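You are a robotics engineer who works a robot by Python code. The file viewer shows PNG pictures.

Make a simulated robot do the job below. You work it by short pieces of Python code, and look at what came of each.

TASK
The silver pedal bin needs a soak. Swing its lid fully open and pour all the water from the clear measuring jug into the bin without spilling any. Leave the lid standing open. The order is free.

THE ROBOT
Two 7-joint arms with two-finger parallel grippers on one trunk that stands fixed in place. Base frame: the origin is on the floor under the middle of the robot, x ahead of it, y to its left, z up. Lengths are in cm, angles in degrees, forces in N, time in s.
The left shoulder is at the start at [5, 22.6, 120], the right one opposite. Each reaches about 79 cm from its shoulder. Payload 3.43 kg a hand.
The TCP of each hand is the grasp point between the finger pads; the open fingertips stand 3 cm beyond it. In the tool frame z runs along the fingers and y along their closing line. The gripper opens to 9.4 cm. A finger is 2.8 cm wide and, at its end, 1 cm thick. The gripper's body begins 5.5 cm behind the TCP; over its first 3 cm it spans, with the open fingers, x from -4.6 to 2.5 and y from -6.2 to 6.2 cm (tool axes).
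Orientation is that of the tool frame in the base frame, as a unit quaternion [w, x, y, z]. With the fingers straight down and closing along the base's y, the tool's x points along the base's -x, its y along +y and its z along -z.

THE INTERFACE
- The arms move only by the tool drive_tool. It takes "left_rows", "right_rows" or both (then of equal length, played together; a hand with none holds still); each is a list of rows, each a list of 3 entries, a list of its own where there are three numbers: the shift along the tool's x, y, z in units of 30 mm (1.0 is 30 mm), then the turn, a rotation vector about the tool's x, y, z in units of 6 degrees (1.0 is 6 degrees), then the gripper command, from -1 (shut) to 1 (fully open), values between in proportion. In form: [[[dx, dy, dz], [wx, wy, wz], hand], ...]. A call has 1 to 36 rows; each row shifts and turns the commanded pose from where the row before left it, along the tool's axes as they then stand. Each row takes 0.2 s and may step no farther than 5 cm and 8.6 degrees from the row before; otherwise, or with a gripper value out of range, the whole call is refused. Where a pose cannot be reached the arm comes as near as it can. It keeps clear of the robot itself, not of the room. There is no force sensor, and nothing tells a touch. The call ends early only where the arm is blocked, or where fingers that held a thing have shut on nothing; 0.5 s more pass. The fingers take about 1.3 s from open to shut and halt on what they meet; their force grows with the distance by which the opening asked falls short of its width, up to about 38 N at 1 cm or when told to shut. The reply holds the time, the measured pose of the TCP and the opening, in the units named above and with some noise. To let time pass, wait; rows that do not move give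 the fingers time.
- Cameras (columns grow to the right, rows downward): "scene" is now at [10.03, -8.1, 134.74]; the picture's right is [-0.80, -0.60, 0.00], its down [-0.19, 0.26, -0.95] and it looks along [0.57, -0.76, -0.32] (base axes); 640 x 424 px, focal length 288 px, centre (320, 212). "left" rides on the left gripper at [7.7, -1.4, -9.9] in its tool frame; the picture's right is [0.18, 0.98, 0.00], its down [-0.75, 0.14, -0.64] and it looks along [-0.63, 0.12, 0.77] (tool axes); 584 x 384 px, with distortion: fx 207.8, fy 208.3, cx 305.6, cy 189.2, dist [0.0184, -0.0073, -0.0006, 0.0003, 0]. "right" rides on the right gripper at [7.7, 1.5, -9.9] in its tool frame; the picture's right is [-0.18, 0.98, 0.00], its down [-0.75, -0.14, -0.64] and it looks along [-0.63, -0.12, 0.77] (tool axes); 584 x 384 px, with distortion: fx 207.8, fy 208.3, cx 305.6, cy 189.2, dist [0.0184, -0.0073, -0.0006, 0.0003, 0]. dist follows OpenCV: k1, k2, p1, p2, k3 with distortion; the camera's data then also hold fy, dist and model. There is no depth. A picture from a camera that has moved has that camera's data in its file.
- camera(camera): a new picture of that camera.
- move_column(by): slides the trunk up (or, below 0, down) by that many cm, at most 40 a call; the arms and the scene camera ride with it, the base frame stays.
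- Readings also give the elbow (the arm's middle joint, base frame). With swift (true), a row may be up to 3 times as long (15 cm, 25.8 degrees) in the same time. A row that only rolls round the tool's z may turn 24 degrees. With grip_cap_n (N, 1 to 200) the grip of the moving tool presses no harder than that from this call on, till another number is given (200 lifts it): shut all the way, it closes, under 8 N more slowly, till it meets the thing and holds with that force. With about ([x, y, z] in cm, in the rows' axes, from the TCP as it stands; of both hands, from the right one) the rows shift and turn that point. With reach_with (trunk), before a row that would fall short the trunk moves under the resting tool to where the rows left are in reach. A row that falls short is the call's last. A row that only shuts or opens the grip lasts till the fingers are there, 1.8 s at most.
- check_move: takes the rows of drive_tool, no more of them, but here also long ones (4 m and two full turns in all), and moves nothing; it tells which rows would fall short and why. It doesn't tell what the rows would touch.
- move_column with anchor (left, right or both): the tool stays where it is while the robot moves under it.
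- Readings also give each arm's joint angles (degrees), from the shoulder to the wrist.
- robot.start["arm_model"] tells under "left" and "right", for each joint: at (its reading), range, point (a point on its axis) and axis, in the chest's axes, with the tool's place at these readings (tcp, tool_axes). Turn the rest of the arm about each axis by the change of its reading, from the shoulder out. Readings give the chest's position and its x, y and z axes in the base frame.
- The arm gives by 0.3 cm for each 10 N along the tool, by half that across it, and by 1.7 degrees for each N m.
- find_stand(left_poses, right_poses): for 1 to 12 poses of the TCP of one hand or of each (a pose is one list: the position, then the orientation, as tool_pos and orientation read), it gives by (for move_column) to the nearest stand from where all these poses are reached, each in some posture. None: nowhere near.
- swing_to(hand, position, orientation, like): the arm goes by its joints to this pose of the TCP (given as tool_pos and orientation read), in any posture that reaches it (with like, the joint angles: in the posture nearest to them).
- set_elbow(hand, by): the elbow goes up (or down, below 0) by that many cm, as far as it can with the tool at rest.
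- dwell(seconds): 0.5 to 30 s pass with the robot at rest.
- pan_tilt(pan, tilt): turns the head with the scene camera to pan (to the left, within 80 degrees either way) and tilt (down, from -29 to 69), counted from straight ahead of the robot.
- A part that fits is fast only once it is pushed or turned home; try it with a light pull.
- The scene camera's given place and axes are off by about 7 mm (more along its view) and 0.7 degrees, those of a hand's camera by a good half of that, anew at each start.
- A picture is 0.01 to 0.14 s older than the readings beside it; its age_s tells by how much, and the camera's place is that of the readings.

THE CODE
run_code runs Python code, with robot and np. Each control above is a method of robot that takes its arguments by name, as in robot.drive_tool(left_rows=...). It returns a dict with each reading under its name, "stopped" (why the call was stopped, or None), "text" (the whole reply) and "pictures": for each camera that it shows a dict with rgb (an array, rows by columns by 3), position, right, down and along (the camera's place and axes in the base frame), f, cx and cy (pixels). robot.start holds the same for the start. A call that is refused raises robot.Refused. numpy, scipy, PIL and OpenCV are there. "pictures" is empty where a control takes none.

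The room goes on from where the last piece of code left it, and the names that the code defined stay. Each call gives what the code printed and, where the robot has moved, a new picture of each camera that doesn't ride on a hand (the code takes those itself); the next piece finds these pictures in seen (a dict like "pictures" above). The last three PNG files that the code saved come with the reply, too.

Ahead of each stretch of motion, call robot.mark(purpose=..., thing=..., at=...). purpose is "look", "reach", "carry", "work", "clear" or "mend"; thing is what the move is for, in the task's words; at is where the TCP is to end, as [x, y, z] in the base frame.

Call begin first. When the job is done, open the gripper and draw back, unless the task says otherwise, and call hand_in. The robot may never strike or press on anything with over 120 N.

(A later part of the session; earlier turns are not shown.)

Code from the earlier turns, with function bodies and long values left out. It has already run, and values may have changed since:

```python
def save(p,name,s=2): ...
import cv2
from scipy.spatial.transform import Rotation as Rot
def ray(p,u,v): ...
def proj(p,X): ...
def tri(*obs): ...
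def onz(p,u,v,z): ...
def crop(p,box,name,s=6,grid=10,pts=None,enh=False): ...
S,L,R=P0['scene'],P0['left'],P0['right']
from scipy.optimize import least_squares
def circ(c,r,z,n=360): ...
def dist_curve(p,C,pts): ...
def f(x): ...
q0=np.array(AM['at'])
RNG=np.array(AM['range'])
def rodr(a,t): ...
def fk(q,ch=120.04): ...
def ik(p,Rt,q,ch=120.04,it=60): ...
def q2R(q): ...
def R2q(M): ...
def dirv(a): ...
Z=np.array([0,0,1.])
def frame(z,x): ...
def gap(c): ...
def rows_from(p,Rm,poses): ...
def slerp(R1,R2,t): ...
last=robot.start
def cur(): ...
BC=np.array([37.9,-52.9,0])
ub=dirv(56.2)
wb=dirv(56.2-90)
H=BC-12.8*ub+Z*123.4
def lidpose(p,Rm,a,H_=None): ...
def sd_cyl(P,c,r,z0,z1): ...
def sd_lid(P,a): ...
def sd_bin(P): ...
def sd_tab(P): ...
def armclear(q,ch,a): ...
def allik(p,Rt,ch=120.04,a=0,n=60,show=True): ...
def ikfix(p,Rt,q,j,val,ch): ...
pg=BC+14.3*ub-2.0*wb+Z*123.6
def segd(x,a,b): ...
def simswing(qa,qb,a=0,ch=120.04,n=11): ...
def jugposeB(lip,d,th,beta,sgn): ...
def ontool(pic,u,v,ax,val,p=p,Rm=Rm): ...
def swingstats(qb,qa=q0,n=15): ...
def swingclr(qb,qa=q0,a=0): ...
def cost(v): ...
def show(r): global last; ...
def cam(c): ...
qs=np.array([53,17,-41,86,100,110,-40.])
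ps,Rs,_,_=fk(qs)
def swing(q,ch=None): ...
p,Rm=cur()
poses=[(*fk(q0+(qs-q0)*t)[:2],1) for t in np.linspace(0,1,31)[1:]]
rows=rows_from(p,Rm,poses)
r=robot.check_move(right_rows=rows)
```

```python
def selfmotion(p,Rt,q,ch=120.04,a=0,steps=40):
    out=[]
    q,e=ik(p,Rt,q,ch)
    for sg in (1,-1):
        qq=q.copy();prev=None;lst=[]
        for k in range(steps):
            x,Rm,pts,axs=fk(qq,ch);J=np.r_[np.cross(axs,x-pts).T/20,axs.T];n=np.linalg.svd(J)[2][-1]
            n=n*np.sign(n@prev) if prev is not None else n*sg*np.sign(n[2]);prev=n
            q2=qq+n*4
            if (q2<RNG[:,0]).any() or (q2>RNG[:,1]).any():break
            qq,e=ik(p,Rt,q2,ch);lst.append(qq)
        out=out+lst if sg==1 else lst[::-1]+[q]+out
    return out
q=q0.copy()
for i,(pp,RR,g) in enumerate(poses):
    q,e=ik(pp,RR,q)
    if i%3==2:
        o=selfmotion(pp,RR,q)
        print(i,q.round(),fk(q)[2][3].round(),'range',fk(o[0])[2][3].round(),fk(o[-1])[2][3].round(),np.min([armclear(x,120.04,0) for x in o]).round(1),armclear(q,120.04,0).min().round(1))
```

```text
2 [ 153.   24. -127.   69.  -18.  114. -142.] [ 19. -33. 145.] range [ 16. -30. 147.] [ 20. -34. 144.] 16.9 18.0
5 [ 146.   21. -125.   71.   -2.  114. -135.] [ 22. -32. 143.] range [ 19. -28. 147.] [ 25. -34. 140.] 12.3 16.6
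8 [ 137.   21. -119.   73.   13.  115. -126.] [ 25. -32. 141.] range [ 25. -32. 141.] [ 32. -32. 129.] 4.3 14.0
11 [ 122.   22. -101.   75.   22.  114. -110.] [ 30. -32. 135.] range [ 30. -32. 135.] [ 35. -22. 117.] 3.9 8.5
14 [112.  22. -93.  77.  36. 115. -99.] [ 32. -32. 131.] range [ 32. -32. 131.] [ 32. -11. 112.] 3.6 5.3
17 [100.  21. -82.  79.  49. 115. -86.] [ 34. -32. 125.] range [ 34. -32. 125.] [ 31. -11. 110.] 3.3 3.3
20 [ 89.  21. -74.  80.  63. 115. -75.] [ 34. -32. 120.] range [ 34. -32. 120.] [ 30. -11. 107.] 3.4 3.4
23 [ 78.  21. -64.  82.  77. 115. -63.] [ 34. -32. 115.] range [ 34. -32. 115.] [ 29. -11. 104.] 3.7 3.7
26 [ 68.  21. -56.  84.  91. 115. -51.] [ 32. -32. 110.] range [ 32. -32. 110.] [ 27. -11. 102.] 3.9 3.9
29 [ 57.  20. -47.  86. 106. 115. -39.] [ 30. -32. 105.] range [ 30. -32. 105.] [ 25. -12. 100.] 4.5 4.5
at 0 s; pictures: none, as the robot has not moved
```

```python
def lin(a,b,n,ease=False):
    ts=np.linspace(0,1,n+1)[1:]
    if ease: ts=0.5*ts+0.5*(3*ts**2-2*ts**3)
    return [(a[0]+(b[0]-a[0])*t,slerp(a[1],b[1],t),a[2]+(b[2]-a[2])*t) for t in ts]
def tabpose(phi,ucorner=12.75,wcorner=0,zc=123.7):
    z=dirv(56.2-90-phi);Rg=frame(z,ub);return BC+ucorner*ub+wcorner*wb+zc*Z-3*z+1.4*Rg[:,0],Rg
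CMD=None
def drive(poses,check=True,start=None,**kw):
    global CMD
    p,Rm=cur() if start is None else start[:2]
    rows=rows_from(p,Rm,poses)
    if check:
        t=robot.check_move(right_rows=rows)['text']
        if 'every row is in reach' not in t: print(t);return None
    r=robot.drive_tool(right_rows=rows,**kw);show(r);CMD=poses[-1]
    p,Rm=cur();print('err',(p-CMD[0]).round(2),np.degrees(Rot.from_matrix(Rm.T@CMD[1]).magnitude()).round(2));return r
G=gap(4.0)
ts=np.linspace(0,0.97,28)[1:]
poses=[(*fk(q0+(qs-q0)*t)[:2],1+(G-1)*min(1,t/0.9)) for t in ts]
pre=(*tabpose(35,16.8),G)
poses+=lin(poses[-1],pre,5)
print(len(poses),[round(np.linalg.norm(r[1])*6,1) for r in rows_from(*cur(),poses)])
robot.mark(purpose='reach',thing='lid of the silver pedal bin',at=[float(v) for v in tabpose(35)[0]])
drive(poses)
R1=cam('right');save(R1,'right.png')
```

```text
32 [np.float64(6.6), np.float64(6.8), np.float64(7.0), np.float64(7.2), np.float64(7.4), np.float64(7.5), np.float64(7.7), np.float64(7.8), np.float64(7.9), np.float64(7.9), np.float64(8.0), np.float64(8.0), np.float64(8.0), np.float64(8.0), np.float64(8.0), np.float64(8.0), np.float64(7.9), np.float64(7.9), np.float64(7.8), np.float64(7.7), np.float64(7.6), np.float64(7.5), np.float64(7.4), np.float64(7.3), np.float64(7.2), np.float64(7.1), np.float64(7.1), np.float64(6.3), np.float64(6.3), np.float64(6.3), np.float64(6.3), np.float64(6.3)]
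stopped None t 6.9 pos [47.16, -35.71, 123.68] gap 4.01 q [ 41.8   7.4 -14.2 114.3 110.3  96.  -61.3] elb [26.33, -26.1, 98.69] ch 120.04
err [-0.31 -0.07 -0.02] 0.5
at 7 s; pictures: scene, right.png
```

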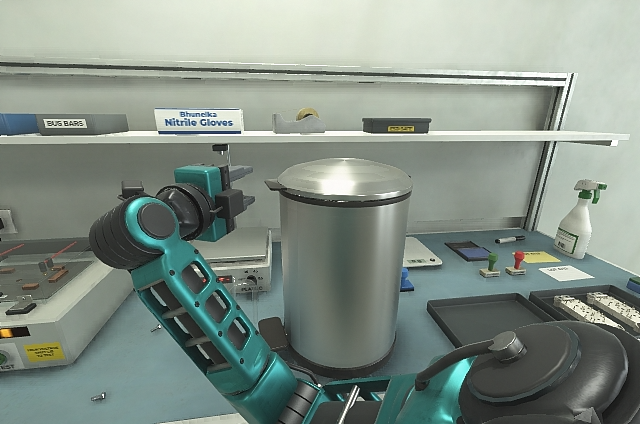

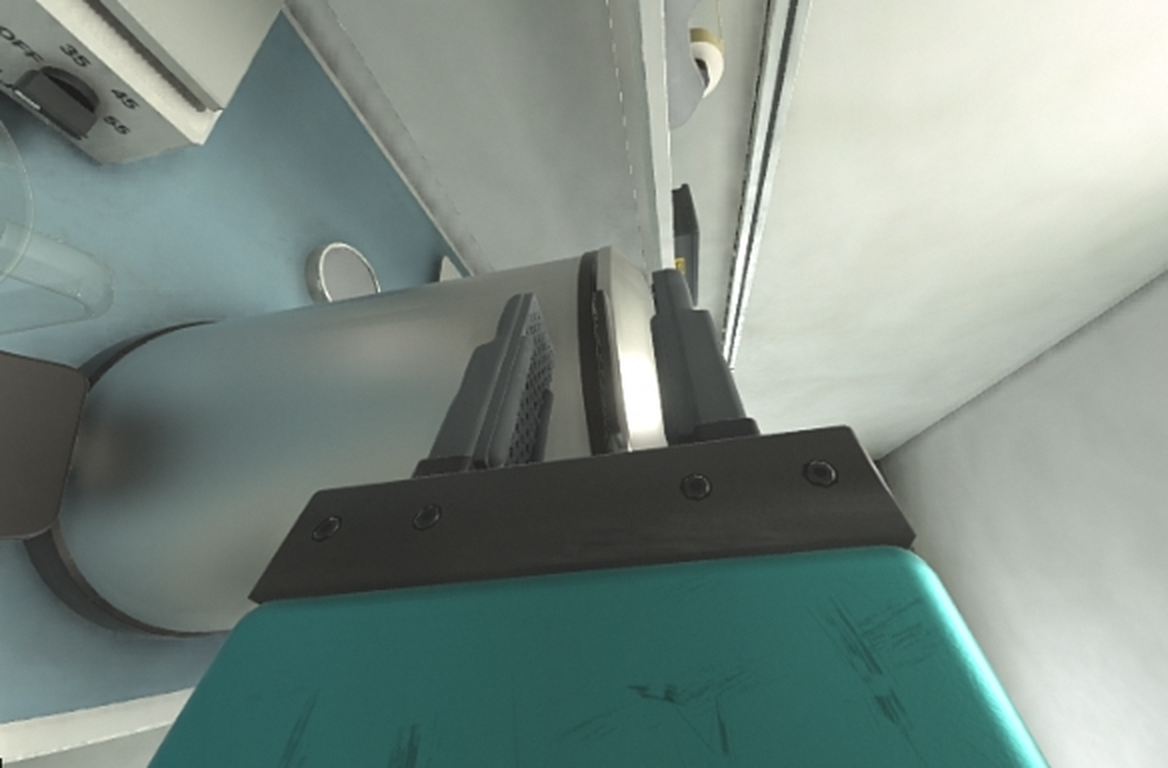

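```python
S1=cam('scene');p,Rm=cur()
def fingerpts(g=None):
    p,Rm=cur();g=last['right_finger_gap'] if g is None else g
    return [p+Rm@np.array([x,y*g/2,z]) for x in (-1.4,1.4) for y in (-1,1) for z in (3,0)]
tabc=[np.array(v) for v in [(43.01,-39.21,123.8),(41.32,-41.12,123.77),(48.54,-42.93,123.82)]]
crop(S1,(200,140,320,240),'a.png',9,10,fingerpts()+tabc)
crop(R1,(220,110,380,240),'b.png',7,10,fingerpts()+tabc+list(circ(BC,12.04,122,72)))
crop(S1,(380,155,430,205),'c.png',16,10,[H+wb*s for s in np.linspace(-4,4,9)])
print(tri((S,264,179),(R,198,185.5),(R1,300,145)))
```

```text
(array([ 48.79, -43.22, 123.35]), [array([0.1, 2.2]), array([-0.1, -0.4]), array([ 4.3, -2.2])])
at 7 s; pictures: a.png, b.png, c.png
```

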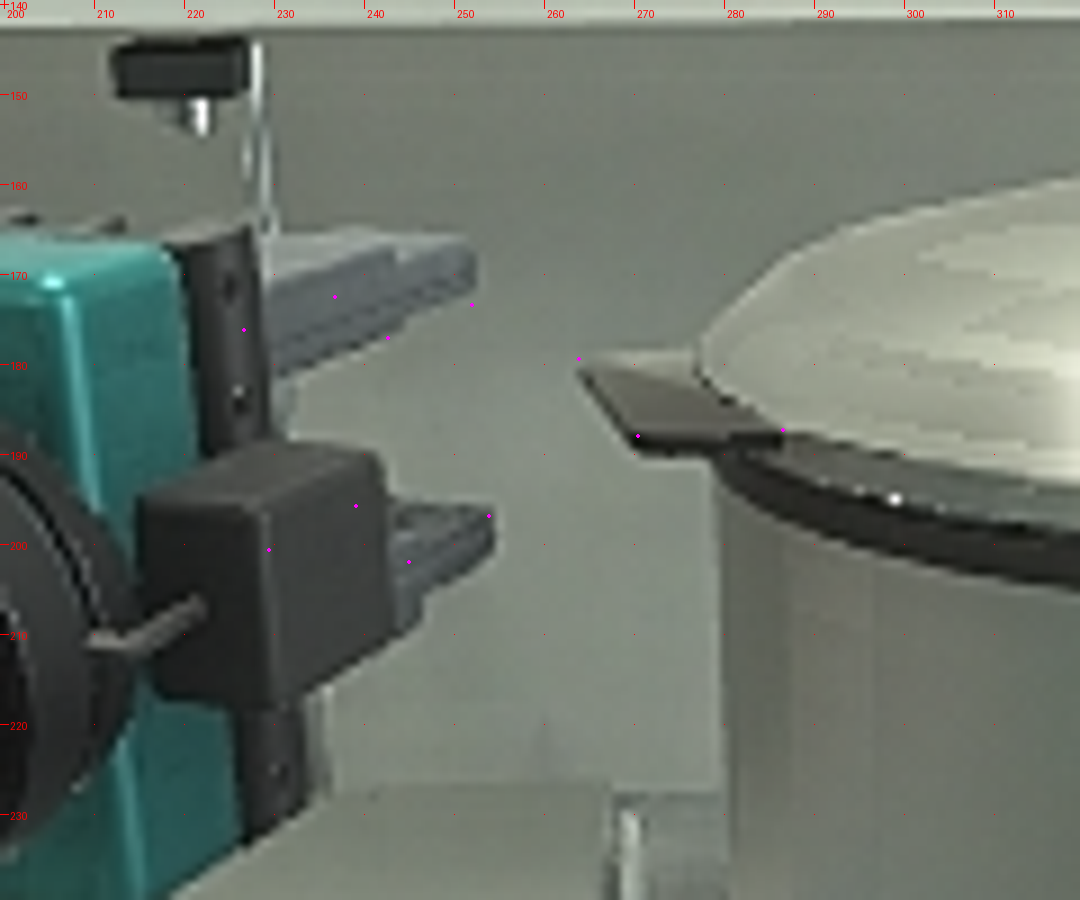

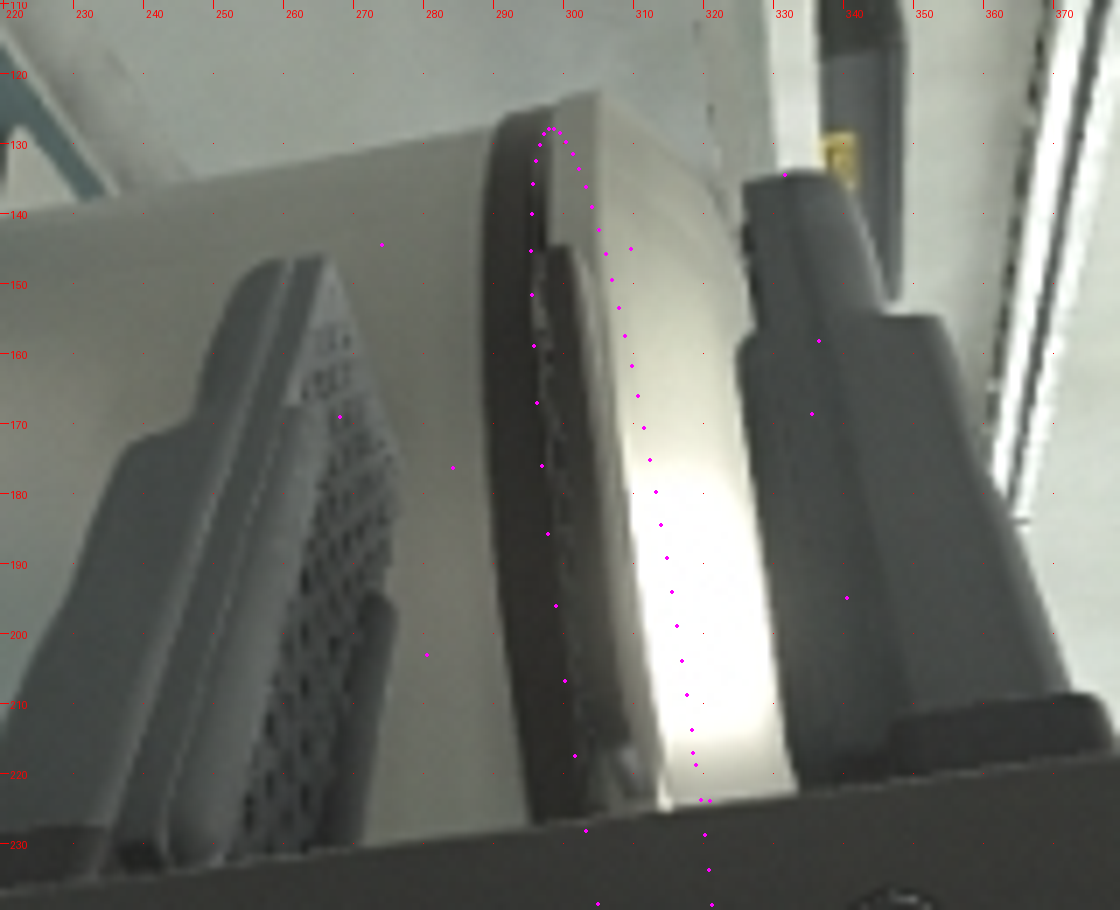

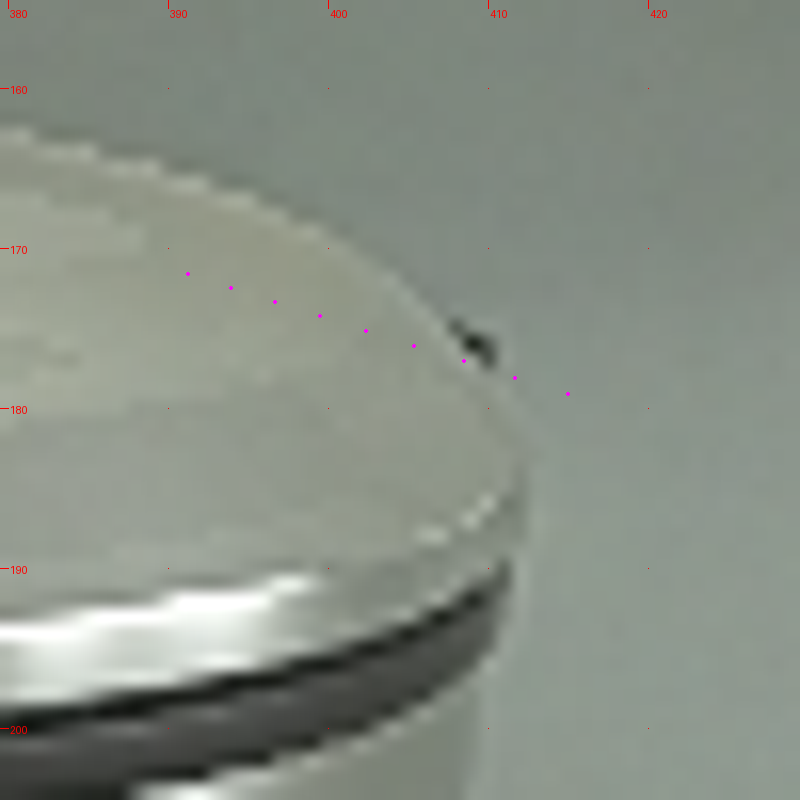

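```python
def swivel(q,ch=120.04):
    pts=fk(q,ch)[2];a=pts[5]-pts[1];a/=np.linalg.norm(a);e=pts[3]-pts[1];dn=-Z+a*a[2];dn/=np.linalg.norm(dn);out=np.cross(dn,a)
    return np.degrees(np.arctan2(e@out,e@dn))
H=BC-12.8*ub+Z*123.3
def pushpose(a,phi,ah,uc=12.95,g=4.0):
    C,_=lidpose(BC+uc*ub+123.45*Z,np.eye(3),a)
    Rg=rodr(wb,np.radians(ah))@frame(dirv(56.2-90-phi),ub)
    return C-Rg@np.array([-1.4,-g/2,3]),Rg,gap(g)
qn=np.array(last['right_joint angles']);print(swivel(qn),cur()[1][:,1])
for phi1,k in [(61,0.3),(70,0.45),(75,0.55),(60,0.55)]:
    print(phi1,k);q=qn.copy()
    for a in range(0,111,10):
        pp,RR,_=pushpose(a,35+(phi1-35)*min(1,a/75),k*min(a,80))
        q,e=ik(pp,RR,q)
        if a>=50:
            o=selfmotion(pp,RR,q,steps=25);sw=np.array([swivel(x) for x in o])
            print('  ',a,q.round(),round(e,3),'sw',round(swivel(q)),[(round(sw[np.abs(sw-s).argmin()]),armclear(o[np.abs(sw-s).argmin()],120.04,a)[:2].min().round(1)) for s in (-20,0,20,40)])
```

```text
14.944459699887002 [-0.00017598  0.00859989  0.999963  ]
61 0.3
   50 [ 87.  12.  -2.  88. 108. 103. -76.] 0.0 sw 3 [(-19, np.float64(7.3)), (0, np.float64(6.9)), (19, np.float64(1.3)), (22, np.float64(0.6))]
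   60 [ 94.  15.   0.  81. 108. 102. -75.] 0.0 sw -2 [(-19, np.float64(7.4)), (1, np.float64(4.0)), (20, np.float64(-0.2)), (20, np.float64(-0.2))]
   70 [101.  18.   2.  73. 107. 101. -74.] 0.0 sw -7 [(-19, np.float64(7.1)), (1, np.float64(2.6)), (17, np.float64(0.8)), (17, np.float64(0.8))]
   80 [107.  22.   4.  67. 108. 100. -74.] 0.0 sw -14 [(-20, np.float64(5.8)), (0, np.float64(2.8)), (17, np.float64(2.3)), (17, np.float64(2.3))]
   90 [109.  26.   5.  66. 110.  96. -76.] 0.0 sw -20 [(-20, np.float64(4.2)), (-1, np.float64(2.3)), (19, np.float64(2.9)), (23, np.float64(3.3))]
   100 [110.  30.   8.  66. 112.  93. -79.] 0.0 sw -25 [(-20, np.float64(2.8)), (-1, np.float64(1.9)), (20, np.float64(3.5)), (29, np.float64(4.8))]
   110 [109.  34.  10.  66. 115.  89. -81.] 0.0 sw -30 [(-19, np.float64(1.4)), (0, np.float64(1.4)), (20, np.float64(4.1)), (22, np.float64(4.5))]
70 0.45
   50 [ 93.  11.  -0.  78. 104. 107. -69.] 0.0 sw 0 [(-20, np.float64(7.7)), (0, np.float64(6.6)), (11, np.float64(3.6)), (11, np.float64(3.6))]
   60 [102.  14.   2.  67. 103. 107. -67.] 0.0 sw -6 [(-20, np.float64(7.8)), (-1, np.float64(5.3)), (7, np.float64(3.8)), (7, np.float64(3.8))]
   70 [112.  17.   3.  55. 102. 107. -63.] 0.001 sw -13 [(-19, np.float64(7.9)), (0, np.float64(6.3)), (3, np.float64(6.0)), (3, np.float64(6.0))]
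   80 [121.  21.   4.  43. 101. 106. -59.] 0.001 sw -22 [(-19, np.float64(7.9)), (0, np.float64(7.9)), (2, np.float64(7.9)), (2, np.float64(7.9))]
   90 [124.  25.   5.  40. 102. 103. -61.] 0.0 sw -28 [(-19, np.float64(7.7)), (0, np.float64(7.7)), (15, np.float64(7.7)), (15, np.float64(7.7))]
   100 [126.  29.   6.  39. 103.  99. -62.] 0.0 sw -33 [(-19, np.float64(7.6)), (0, np.float64(7.6)), (20, np.float64(7.6)), (27, np.float64(7.6))]
   110 [126.  33.   7.  39. 104.  95. -65.] 0.0 sw -37 [(-20, np.float64(7.4)), (1, np.float64(7.4)), (20, np.float64(7.4)), (22, np.float64(7.4))]
75 0.55
   50 [ 97.  11.   1.  72. 102. 110. -65.] 0.0 sw -3 [(-20, np.float64(7.9)), (0, np.float64(6.4)), (5, np.float64(5.1)), (5, np.float64(5.1))]
   60 [108.  14.   3.  58. 101. 111. -61.] 0.001 sw -10 [(-19, np.float64(8.0)), (-2, np.float64(6.7)), (-2, np.float64(6.7)), (-2, np.float64(6.7))]
   70 [120.  18.   5.  39. 100. 111. -54.] 0.0 sw -19 [(-19, np.float64(8.1)), (-8, np.float64(8.1)), (-8, np.float64(8.1)), (-8, np.float64(8.1))]
   80 [138.  22.   6.  12. 100. 109. -42.] 0.014 sw -32 [(-21, np.float64(8.0)), (-1, np.float64(8.0)), (19, np.float64(7.9)), (21, np.float64(7.9))]
   90 [136.  26.   5.  19. 101. 107. -49.] 0.037 sw -34 [(-20, np.float64(7.7)), (-6, np.float64(7.6)), (-6, np.float64(7.6)), (-6, np.float64(7.6))]
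   100 [138.  30.   4.  19. 102. 103. -51.] 0.047 sw -38 [(-20, np.float64(7.5)), (-14, np.float64(7.5)), (-14, np.float64(7.5)), (-14, np.float64(7.5))]
   110 [139.  34.   2.  19. 103. 100. -53.] 0.046 sw -40 [(-22, np.float64(7.4)), (-22, np.float64(7.4)), (-22, np.float64(7.4)), (-22, np.float64(7.4))]
60 0.55
   50 [ 94.  10.   3.  83. 109. 107. -70.] 0.0 sw -5 [(-21, np.float64(7.4)), (1, np.float64(5.4)), (6, np.float64(3.8)), (6, np.float64(3.8))]
   60 [103.  13.   5.  73. 108. 108. -68.] 0.0 sw -12 [(-20, np.float64(7.5)), (-1, np.float64(4.5)), (-1, np.float64(4.5)), (-1, np.float64(4.5))]
   70 [112.  17.   7.  62. 107. 108. -65.] 0.0 sw -21 [(-21, np.float64(7.6)), (-7, np.float64(6.3)), (-7, np.float64(6.3)), (-7, np.float64(6.3))]
   80 [121.  21.   9.  51. 108. 107. -62.] 0.001 sw -31 [(-20, np.float64(7.6)), (-12, np.float64(7.6)), (-12, np.float64(7.6)), (-12, np.float64(7.6))]
   90 [125.  25.  10.  47. 109. 103. -63.] 0.0 sw -37 [(-20, np.float64(7.5)), (-2, np.float64(7.5)), (-2, np.float64(7.5)), (-2, np.float64(7.5))]
   100 [128.  29.  10.  44. 109. 100. -65.] 0.0 sw -43 [(-21, np.float64(7.3)), (0, np.float64(7.3)), (9, np.float64(7.3)), (9, np.float64(7.3))]
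   110 [129.  33.  12.  44. 111.  97. -68.] 0.0 sw -48 [(-20, np.float64(7.2)), (0, np.float64(7.2)), (5, np.float64(7.2)), (5, np.float64(7.2))]
at 7 s; pictures: none, as the robot has not moved
```

```python
def arcpose(a,uc=12.95): return pushpose(a,35+30*min(1,max(a,0)/75),0.5*min(max(a,0),80),uc)
ent=pushpose(-2.5,35,0,13.0)
poses=lin((*cur(),G),ent,5,True)+[arcpose(a) for a in [-1,1,3.5,7,11,15,19.5,24,28.5,33,37.5,42,46.5,50,52]]
print(robot.check_move(right_rows=rows_from(*cur(),poses+[arcpose(a) for a in range(60,121,10)]))['text'])
robot.mark(purpose='work',thing='lid of the silver pedal bin',at=[float(v) for v in arcpose(100)[0]])
drive(poses)
R2=cam('right');S2=cam('scene');save(R2,'right.png')
def lidpts(a):
    P=np.r_[circ(BC,12.25,123.1,48),[BC+14.3*ub+s*3.3*wb+123.6*Z for s in (-1,1)]]
    return [lidpose(x,np.eye(3),a)[0] for x in P]
crop(S2,(230,0,450,220),'a.png',5,20,lidpts(52)+fingerpts())
```

```text
every row is in reach
stopped None t 11.3 pos [40.33, -48.57, 146.99] gap 4.01 q [ 96.7   2.7  12.5  78.1  94.9  98.7 -70.6] elb [35.13, -24.28, 125.54] ch 120.08
err [ 0.09 -0.12  0.08] 0.49
at 11 s; pictures: scene, right.png, a.png
```

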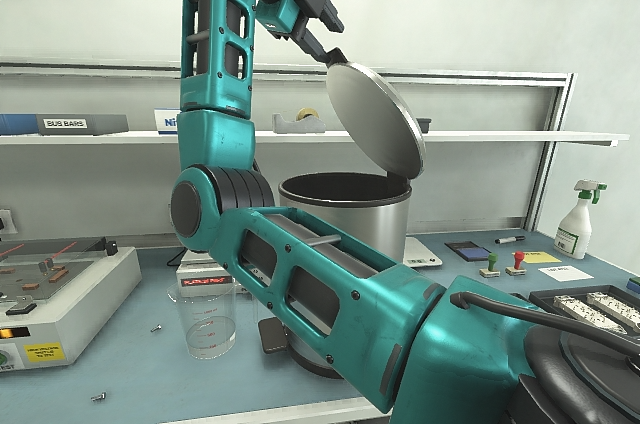

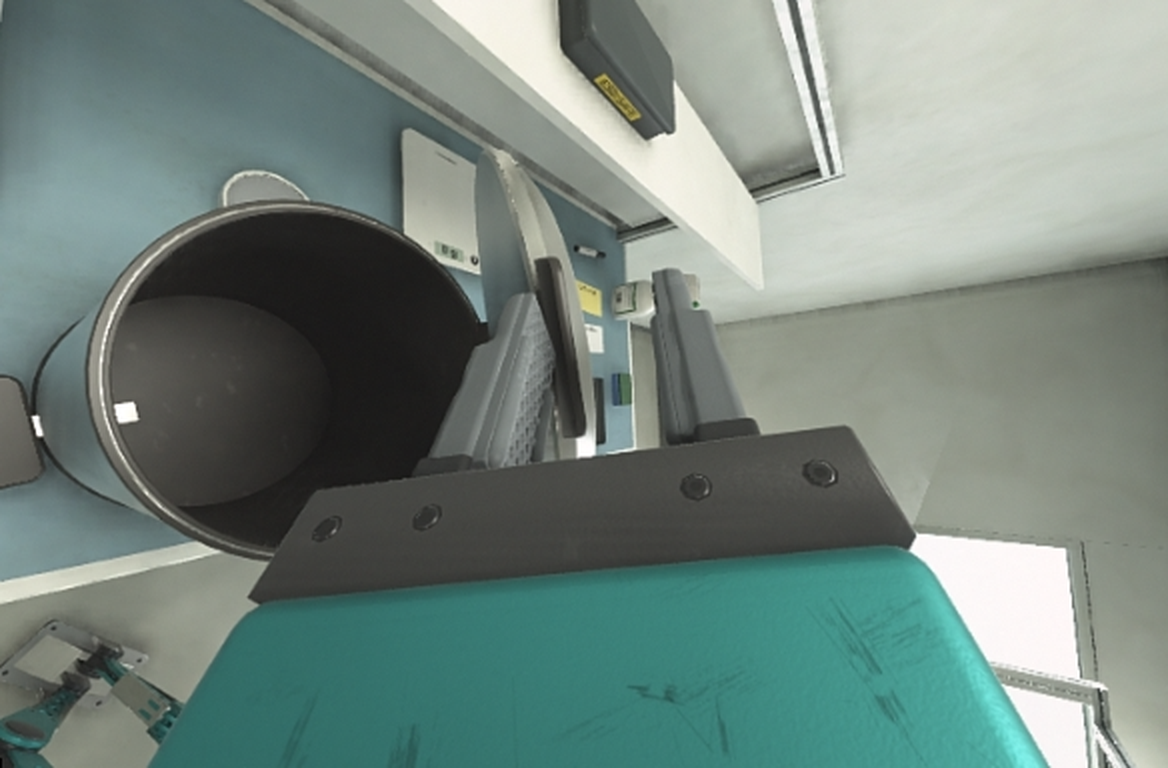

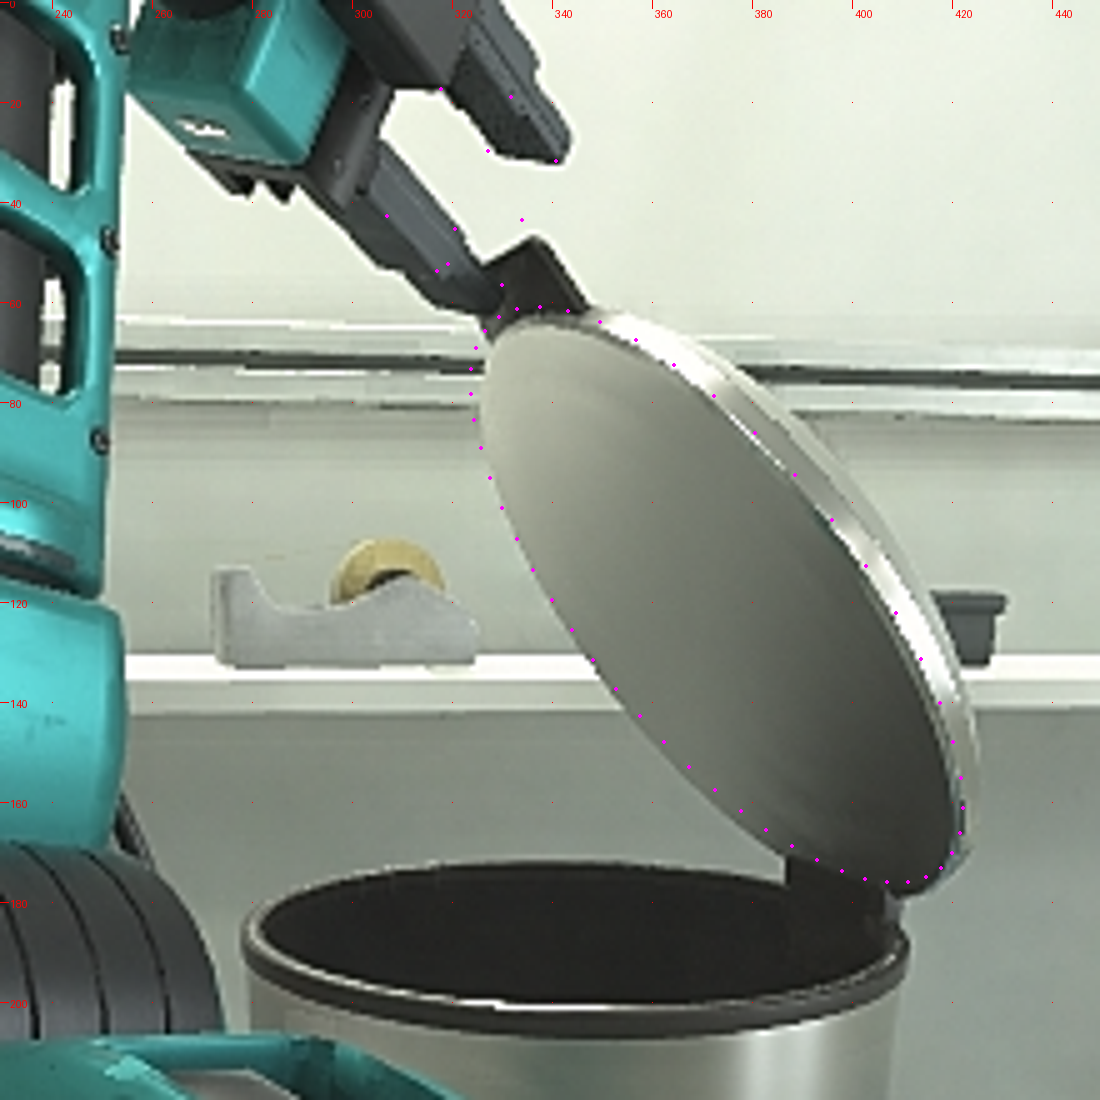

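```python
lp=[(325,80),(326.5,69),(331,65),(340,63.2),(350,65.5),(331,100),(350,133),(370,158.5),(386,170.5),(400,177),(411,178.8),(418,175),(421.3,165),(419,148)]
def hl(x): return BC+x[0]*ub+x[1]*Z
def f(x):
    C=np.array([lidpose(c,np.eye(3),x[2],hl(x))[0] for c in circ(BC,x[3],123.05,120)])
    t=lidpose(tabc[0]-0.1*Z,np.eye(3),x[2],hl(x))[0]
    return np.r_[dist_curve(S2,C,lp),proj(S2,t)[0]-[336.8,46.2]]
o=least_squares(f,[-12.3,123,52,12.2]);print(o.x,o.fun.round(1))
# contact corner in the lid frame
p,Rm=cur();c=p+Rm@np.array([-1.4,-2,3]);c0=lidpose(c,np.eye(3),-o.x[2],hl(o.x))[0];print((c0-BC)@ub,(c0-BC)@wb,c0[2])
crop(S2,(300,25,360,85),'a.png',14,10,enh=True)
```

```text
[-12.28144155 123.06372721  53.00256934  12.22809004] [ 0.1  0.7  0.   0.   0.3  1.2  1.5  0.6  0.2  0.2  0.3  0.   0.4  0.3  0.3 -0.8]
13.376200237000319 0.1171738255050572 123.377139205146
at 11 s; pictures: a.png
```

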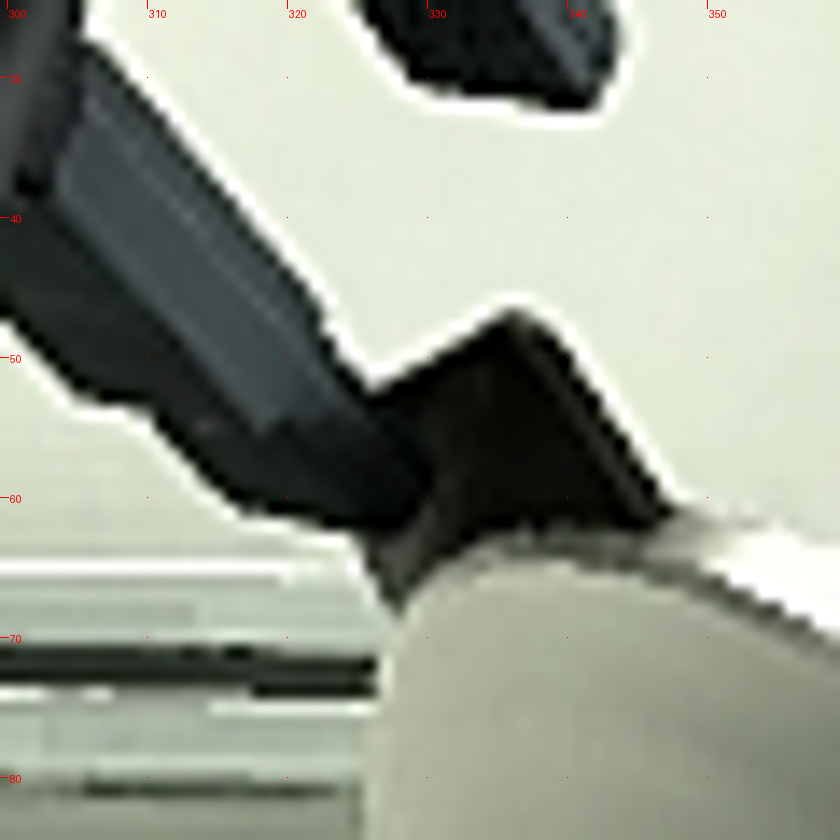

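```python
H=hl(o.x)
poses=[arcpose(a,u) for a,u in [(55,13.3),(58.5,13.15),(62.5,13.0),(66.5,12.95),(70.5,12.95),(74.5,12.95),(78,12.95),(81.5,12.95),(84.5,12.95),(87,12.95),(89.5,12.95),(91.5,12.95),(93,12.95)]]
robot.mark(purpose='work',thing='lid of the silver pedal bin',at=[float(v) for v in poses[-1][0]])
drive(poses)
R3=cam('right');S3=cam('scene');save(R3,'right.png')
crop(S3,(300,0,520,220),'a.png',5,20,lidpts(93)+fingerpts())
```

```text
stopped None t 14.3 pos [30.83, -63.47, 151.9] gap 4.01 q [123.8  20.6  20.4  47.1  93.   97.1 -65. ] elb [27.26, -33.76, 137.31] ch 120.08
err [ 0.01  0.01 -0.  ] 0.06
at 14 s; pictures: scene, right.png, a.png
```

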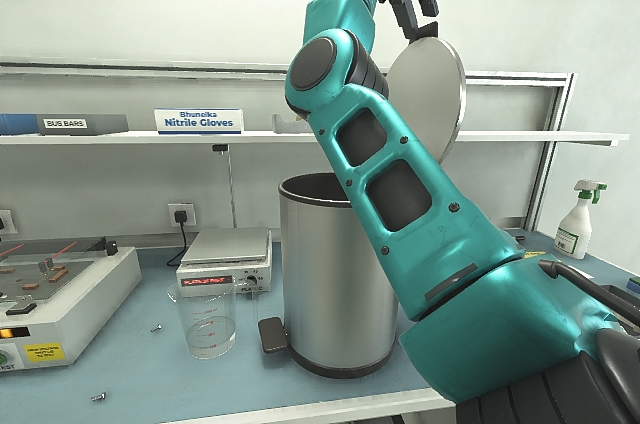

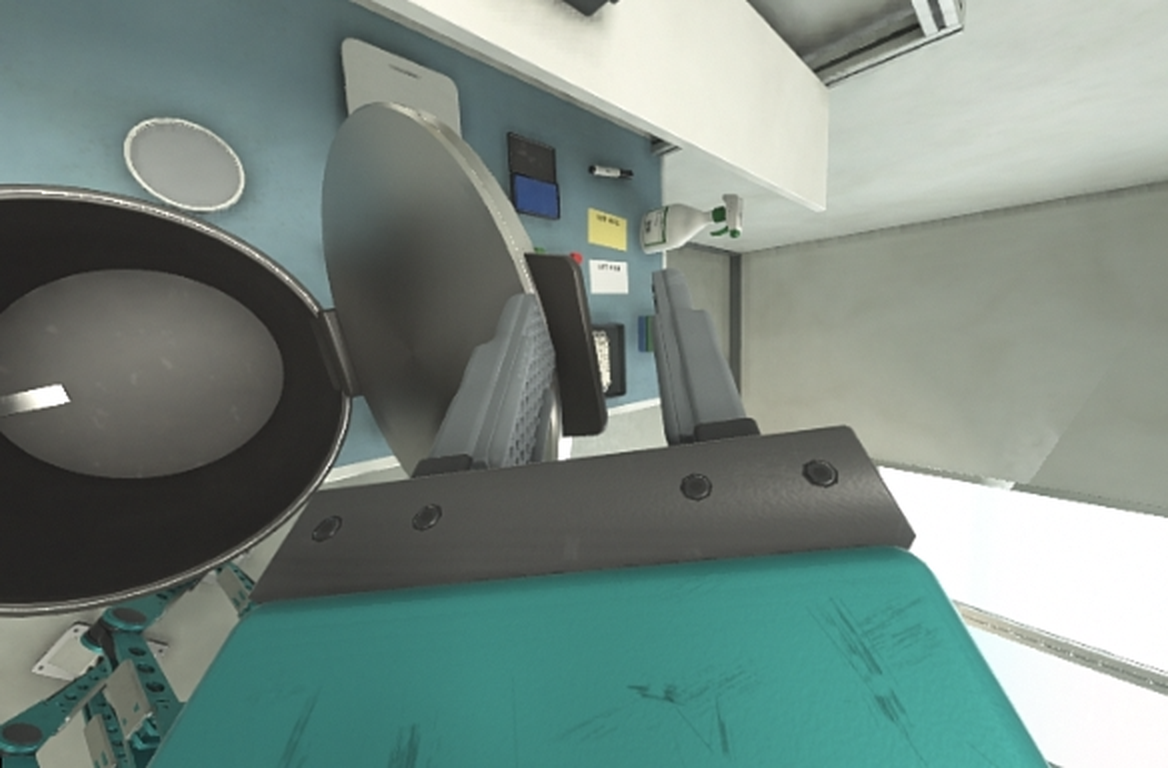

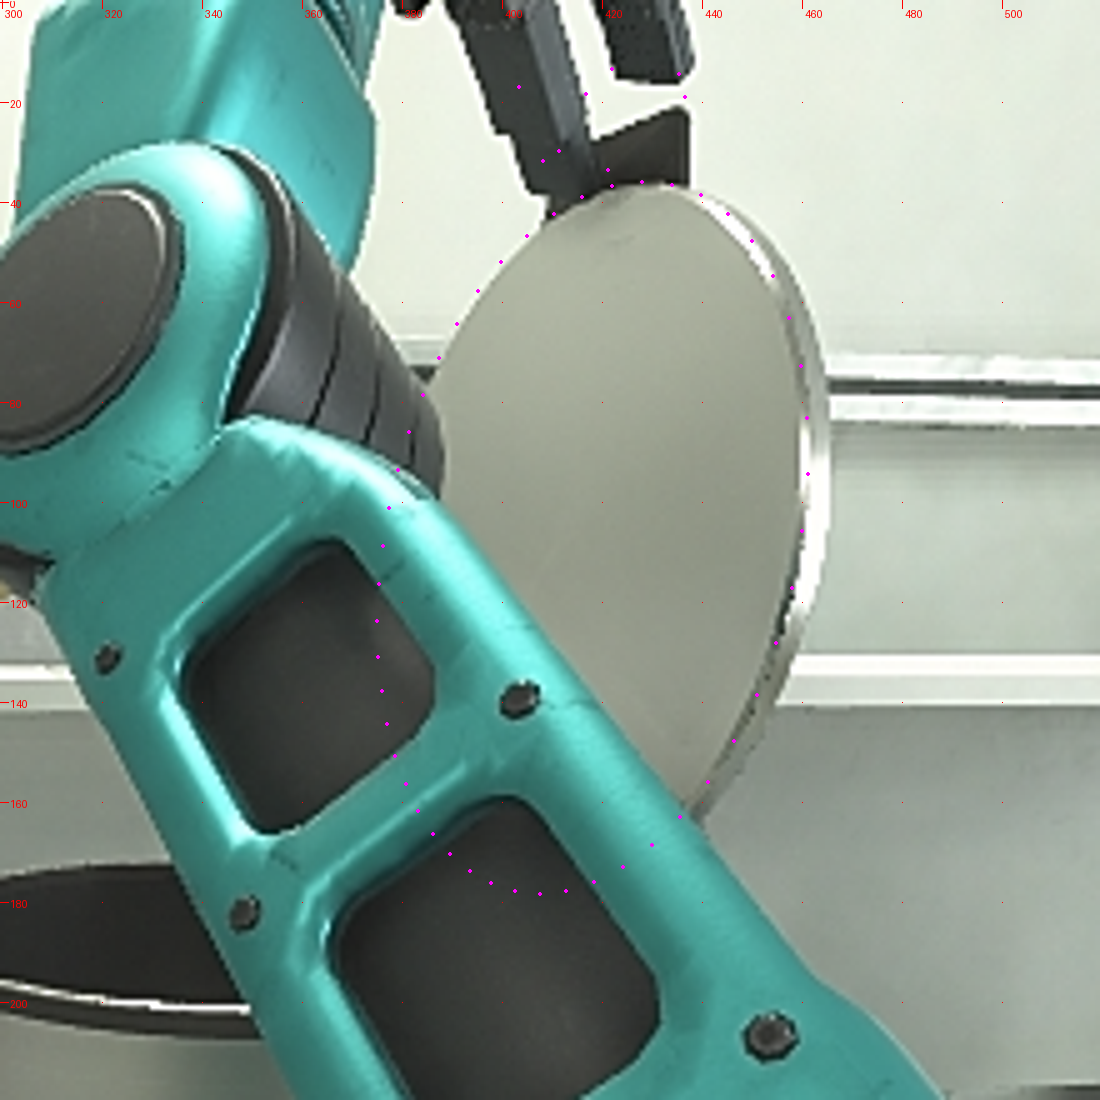

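```python
def shift(A,B,box,m=8):
    x0,y0,x1,y1=box;s=8
    g=lambda im:cv2.resize(cv2.cvtColor(np.ascontiguousarray(im),cv2.COLOR_RGB2GRAY).astype(np.float32),None,fx=s,fy=s,interpolation=cv2.INTER_CUBIC)
    r=cv2.matchTemplate(g(B['rgb'][y0-m:y1+m,x0-m:x1+m]),g(A['rgb'][y0:y1,x0:x1]),cv2.TM_CCOEFF_NORMED);_,v,_,l=cv2.minMaxLoc(r)
    return np.array(l)/s-m,round(v,2)
rimbox=(270,178,295,205);pedbox=(255,312,300,362)
print(shift(S2,S3,rimbox),shift(S,S3,pedbox))
robot.mark(purpose='work',thing='lid of the silver pedal bin',at=[float(v) for v in arcpose(99)[0]])
drive([arcpose(a,12.9) for a in [94.5,96,97.5,99]])
R4=cam('right');S4=cam('scene');save(R4,'right.png')
print(shift(S3,S4,rimbox),shift(S,S4,pedbox))
crop(S4,(300,0,520,220),'a.png',5,20,lidpts(99)+fingerpts())
```

```text
(array([0., 0.]), 0.88) (array([0.  , 0.25]), 0.98)
stopped None t 15.6 pos [29.48, -65.15, 151.72] gap 4.0 q [125.   22.7  21.1  46.5  93.4  95.4 -66.1] elb [26.66, -35.01, 137.55] ch 120.08
err [0.12 0.51 0.19] 0.43
(array([ 5.875, -3.75 ]), 0.96) (array([ 0.75 , -2.375]), 0.96)
at 16 s; pictures: scene, right.png, a.png
```

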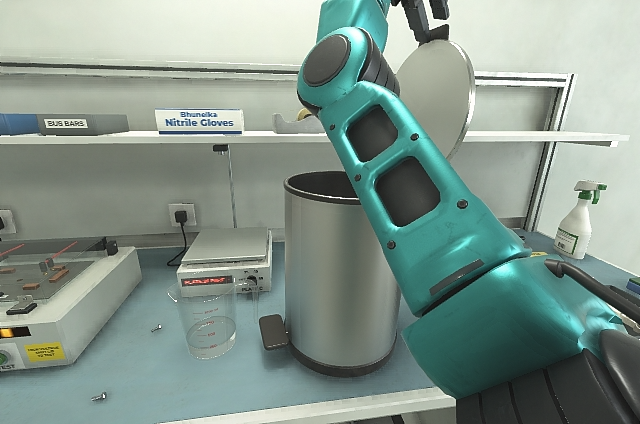

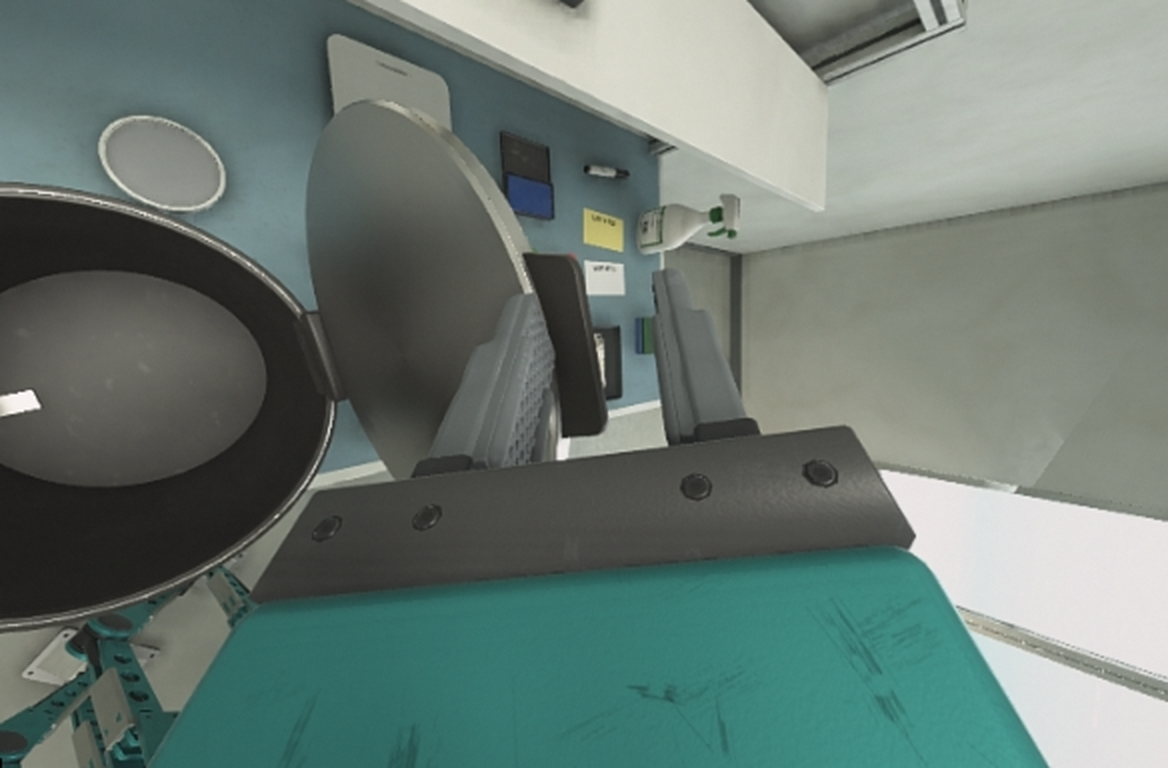

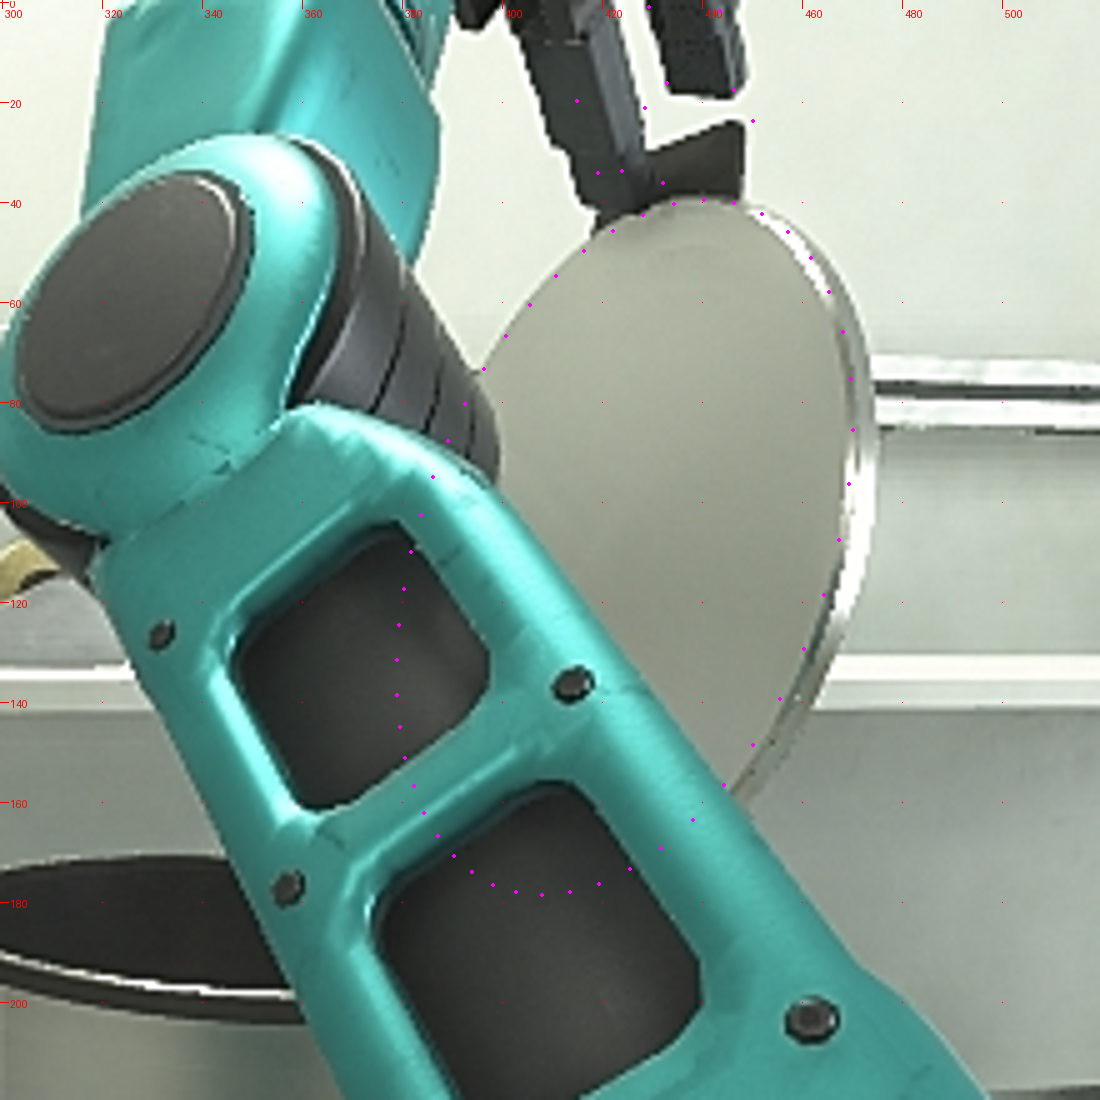

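```python
poses=[arcpose(a,12.95) for a in [97.3,96.3,95.2,94.1,93,91.5,89.5,87,85]]
robot.mark(purpose='clear',thing='lid of the silver pedal bin',at=[float(v) for v in poses[-1][0]])
drive(poses)
R5=cam('right');S5=cam('scene');save(R5,'right.png')
print(shift(S3,S5,rimbox),shift(S,S5,pedbox),shift(S3,S5,(440,30,470,130)))
crop(S5,(300,0,520,220),'a.png',5,20,lidpts(93)+fingerpts())
```

```text
stopped None t 17.9 pos [32.91, -61.05, 151.73] gap 4.0 q [121.6  18.3  18.5  48.   93.9  99.6 -63.6] elb [28.39, -32.57, 136.6] ch 119.91
err [ 0.14 -0.49 -0.16] 0.54
(array([ 0.  , -0.75]), 0.99) (array([0.125, 0.125]), 0.98) (array([ 1.875, -0.875]), 0.96)
at 18 s; pictures: scene, right.png, a.png
```

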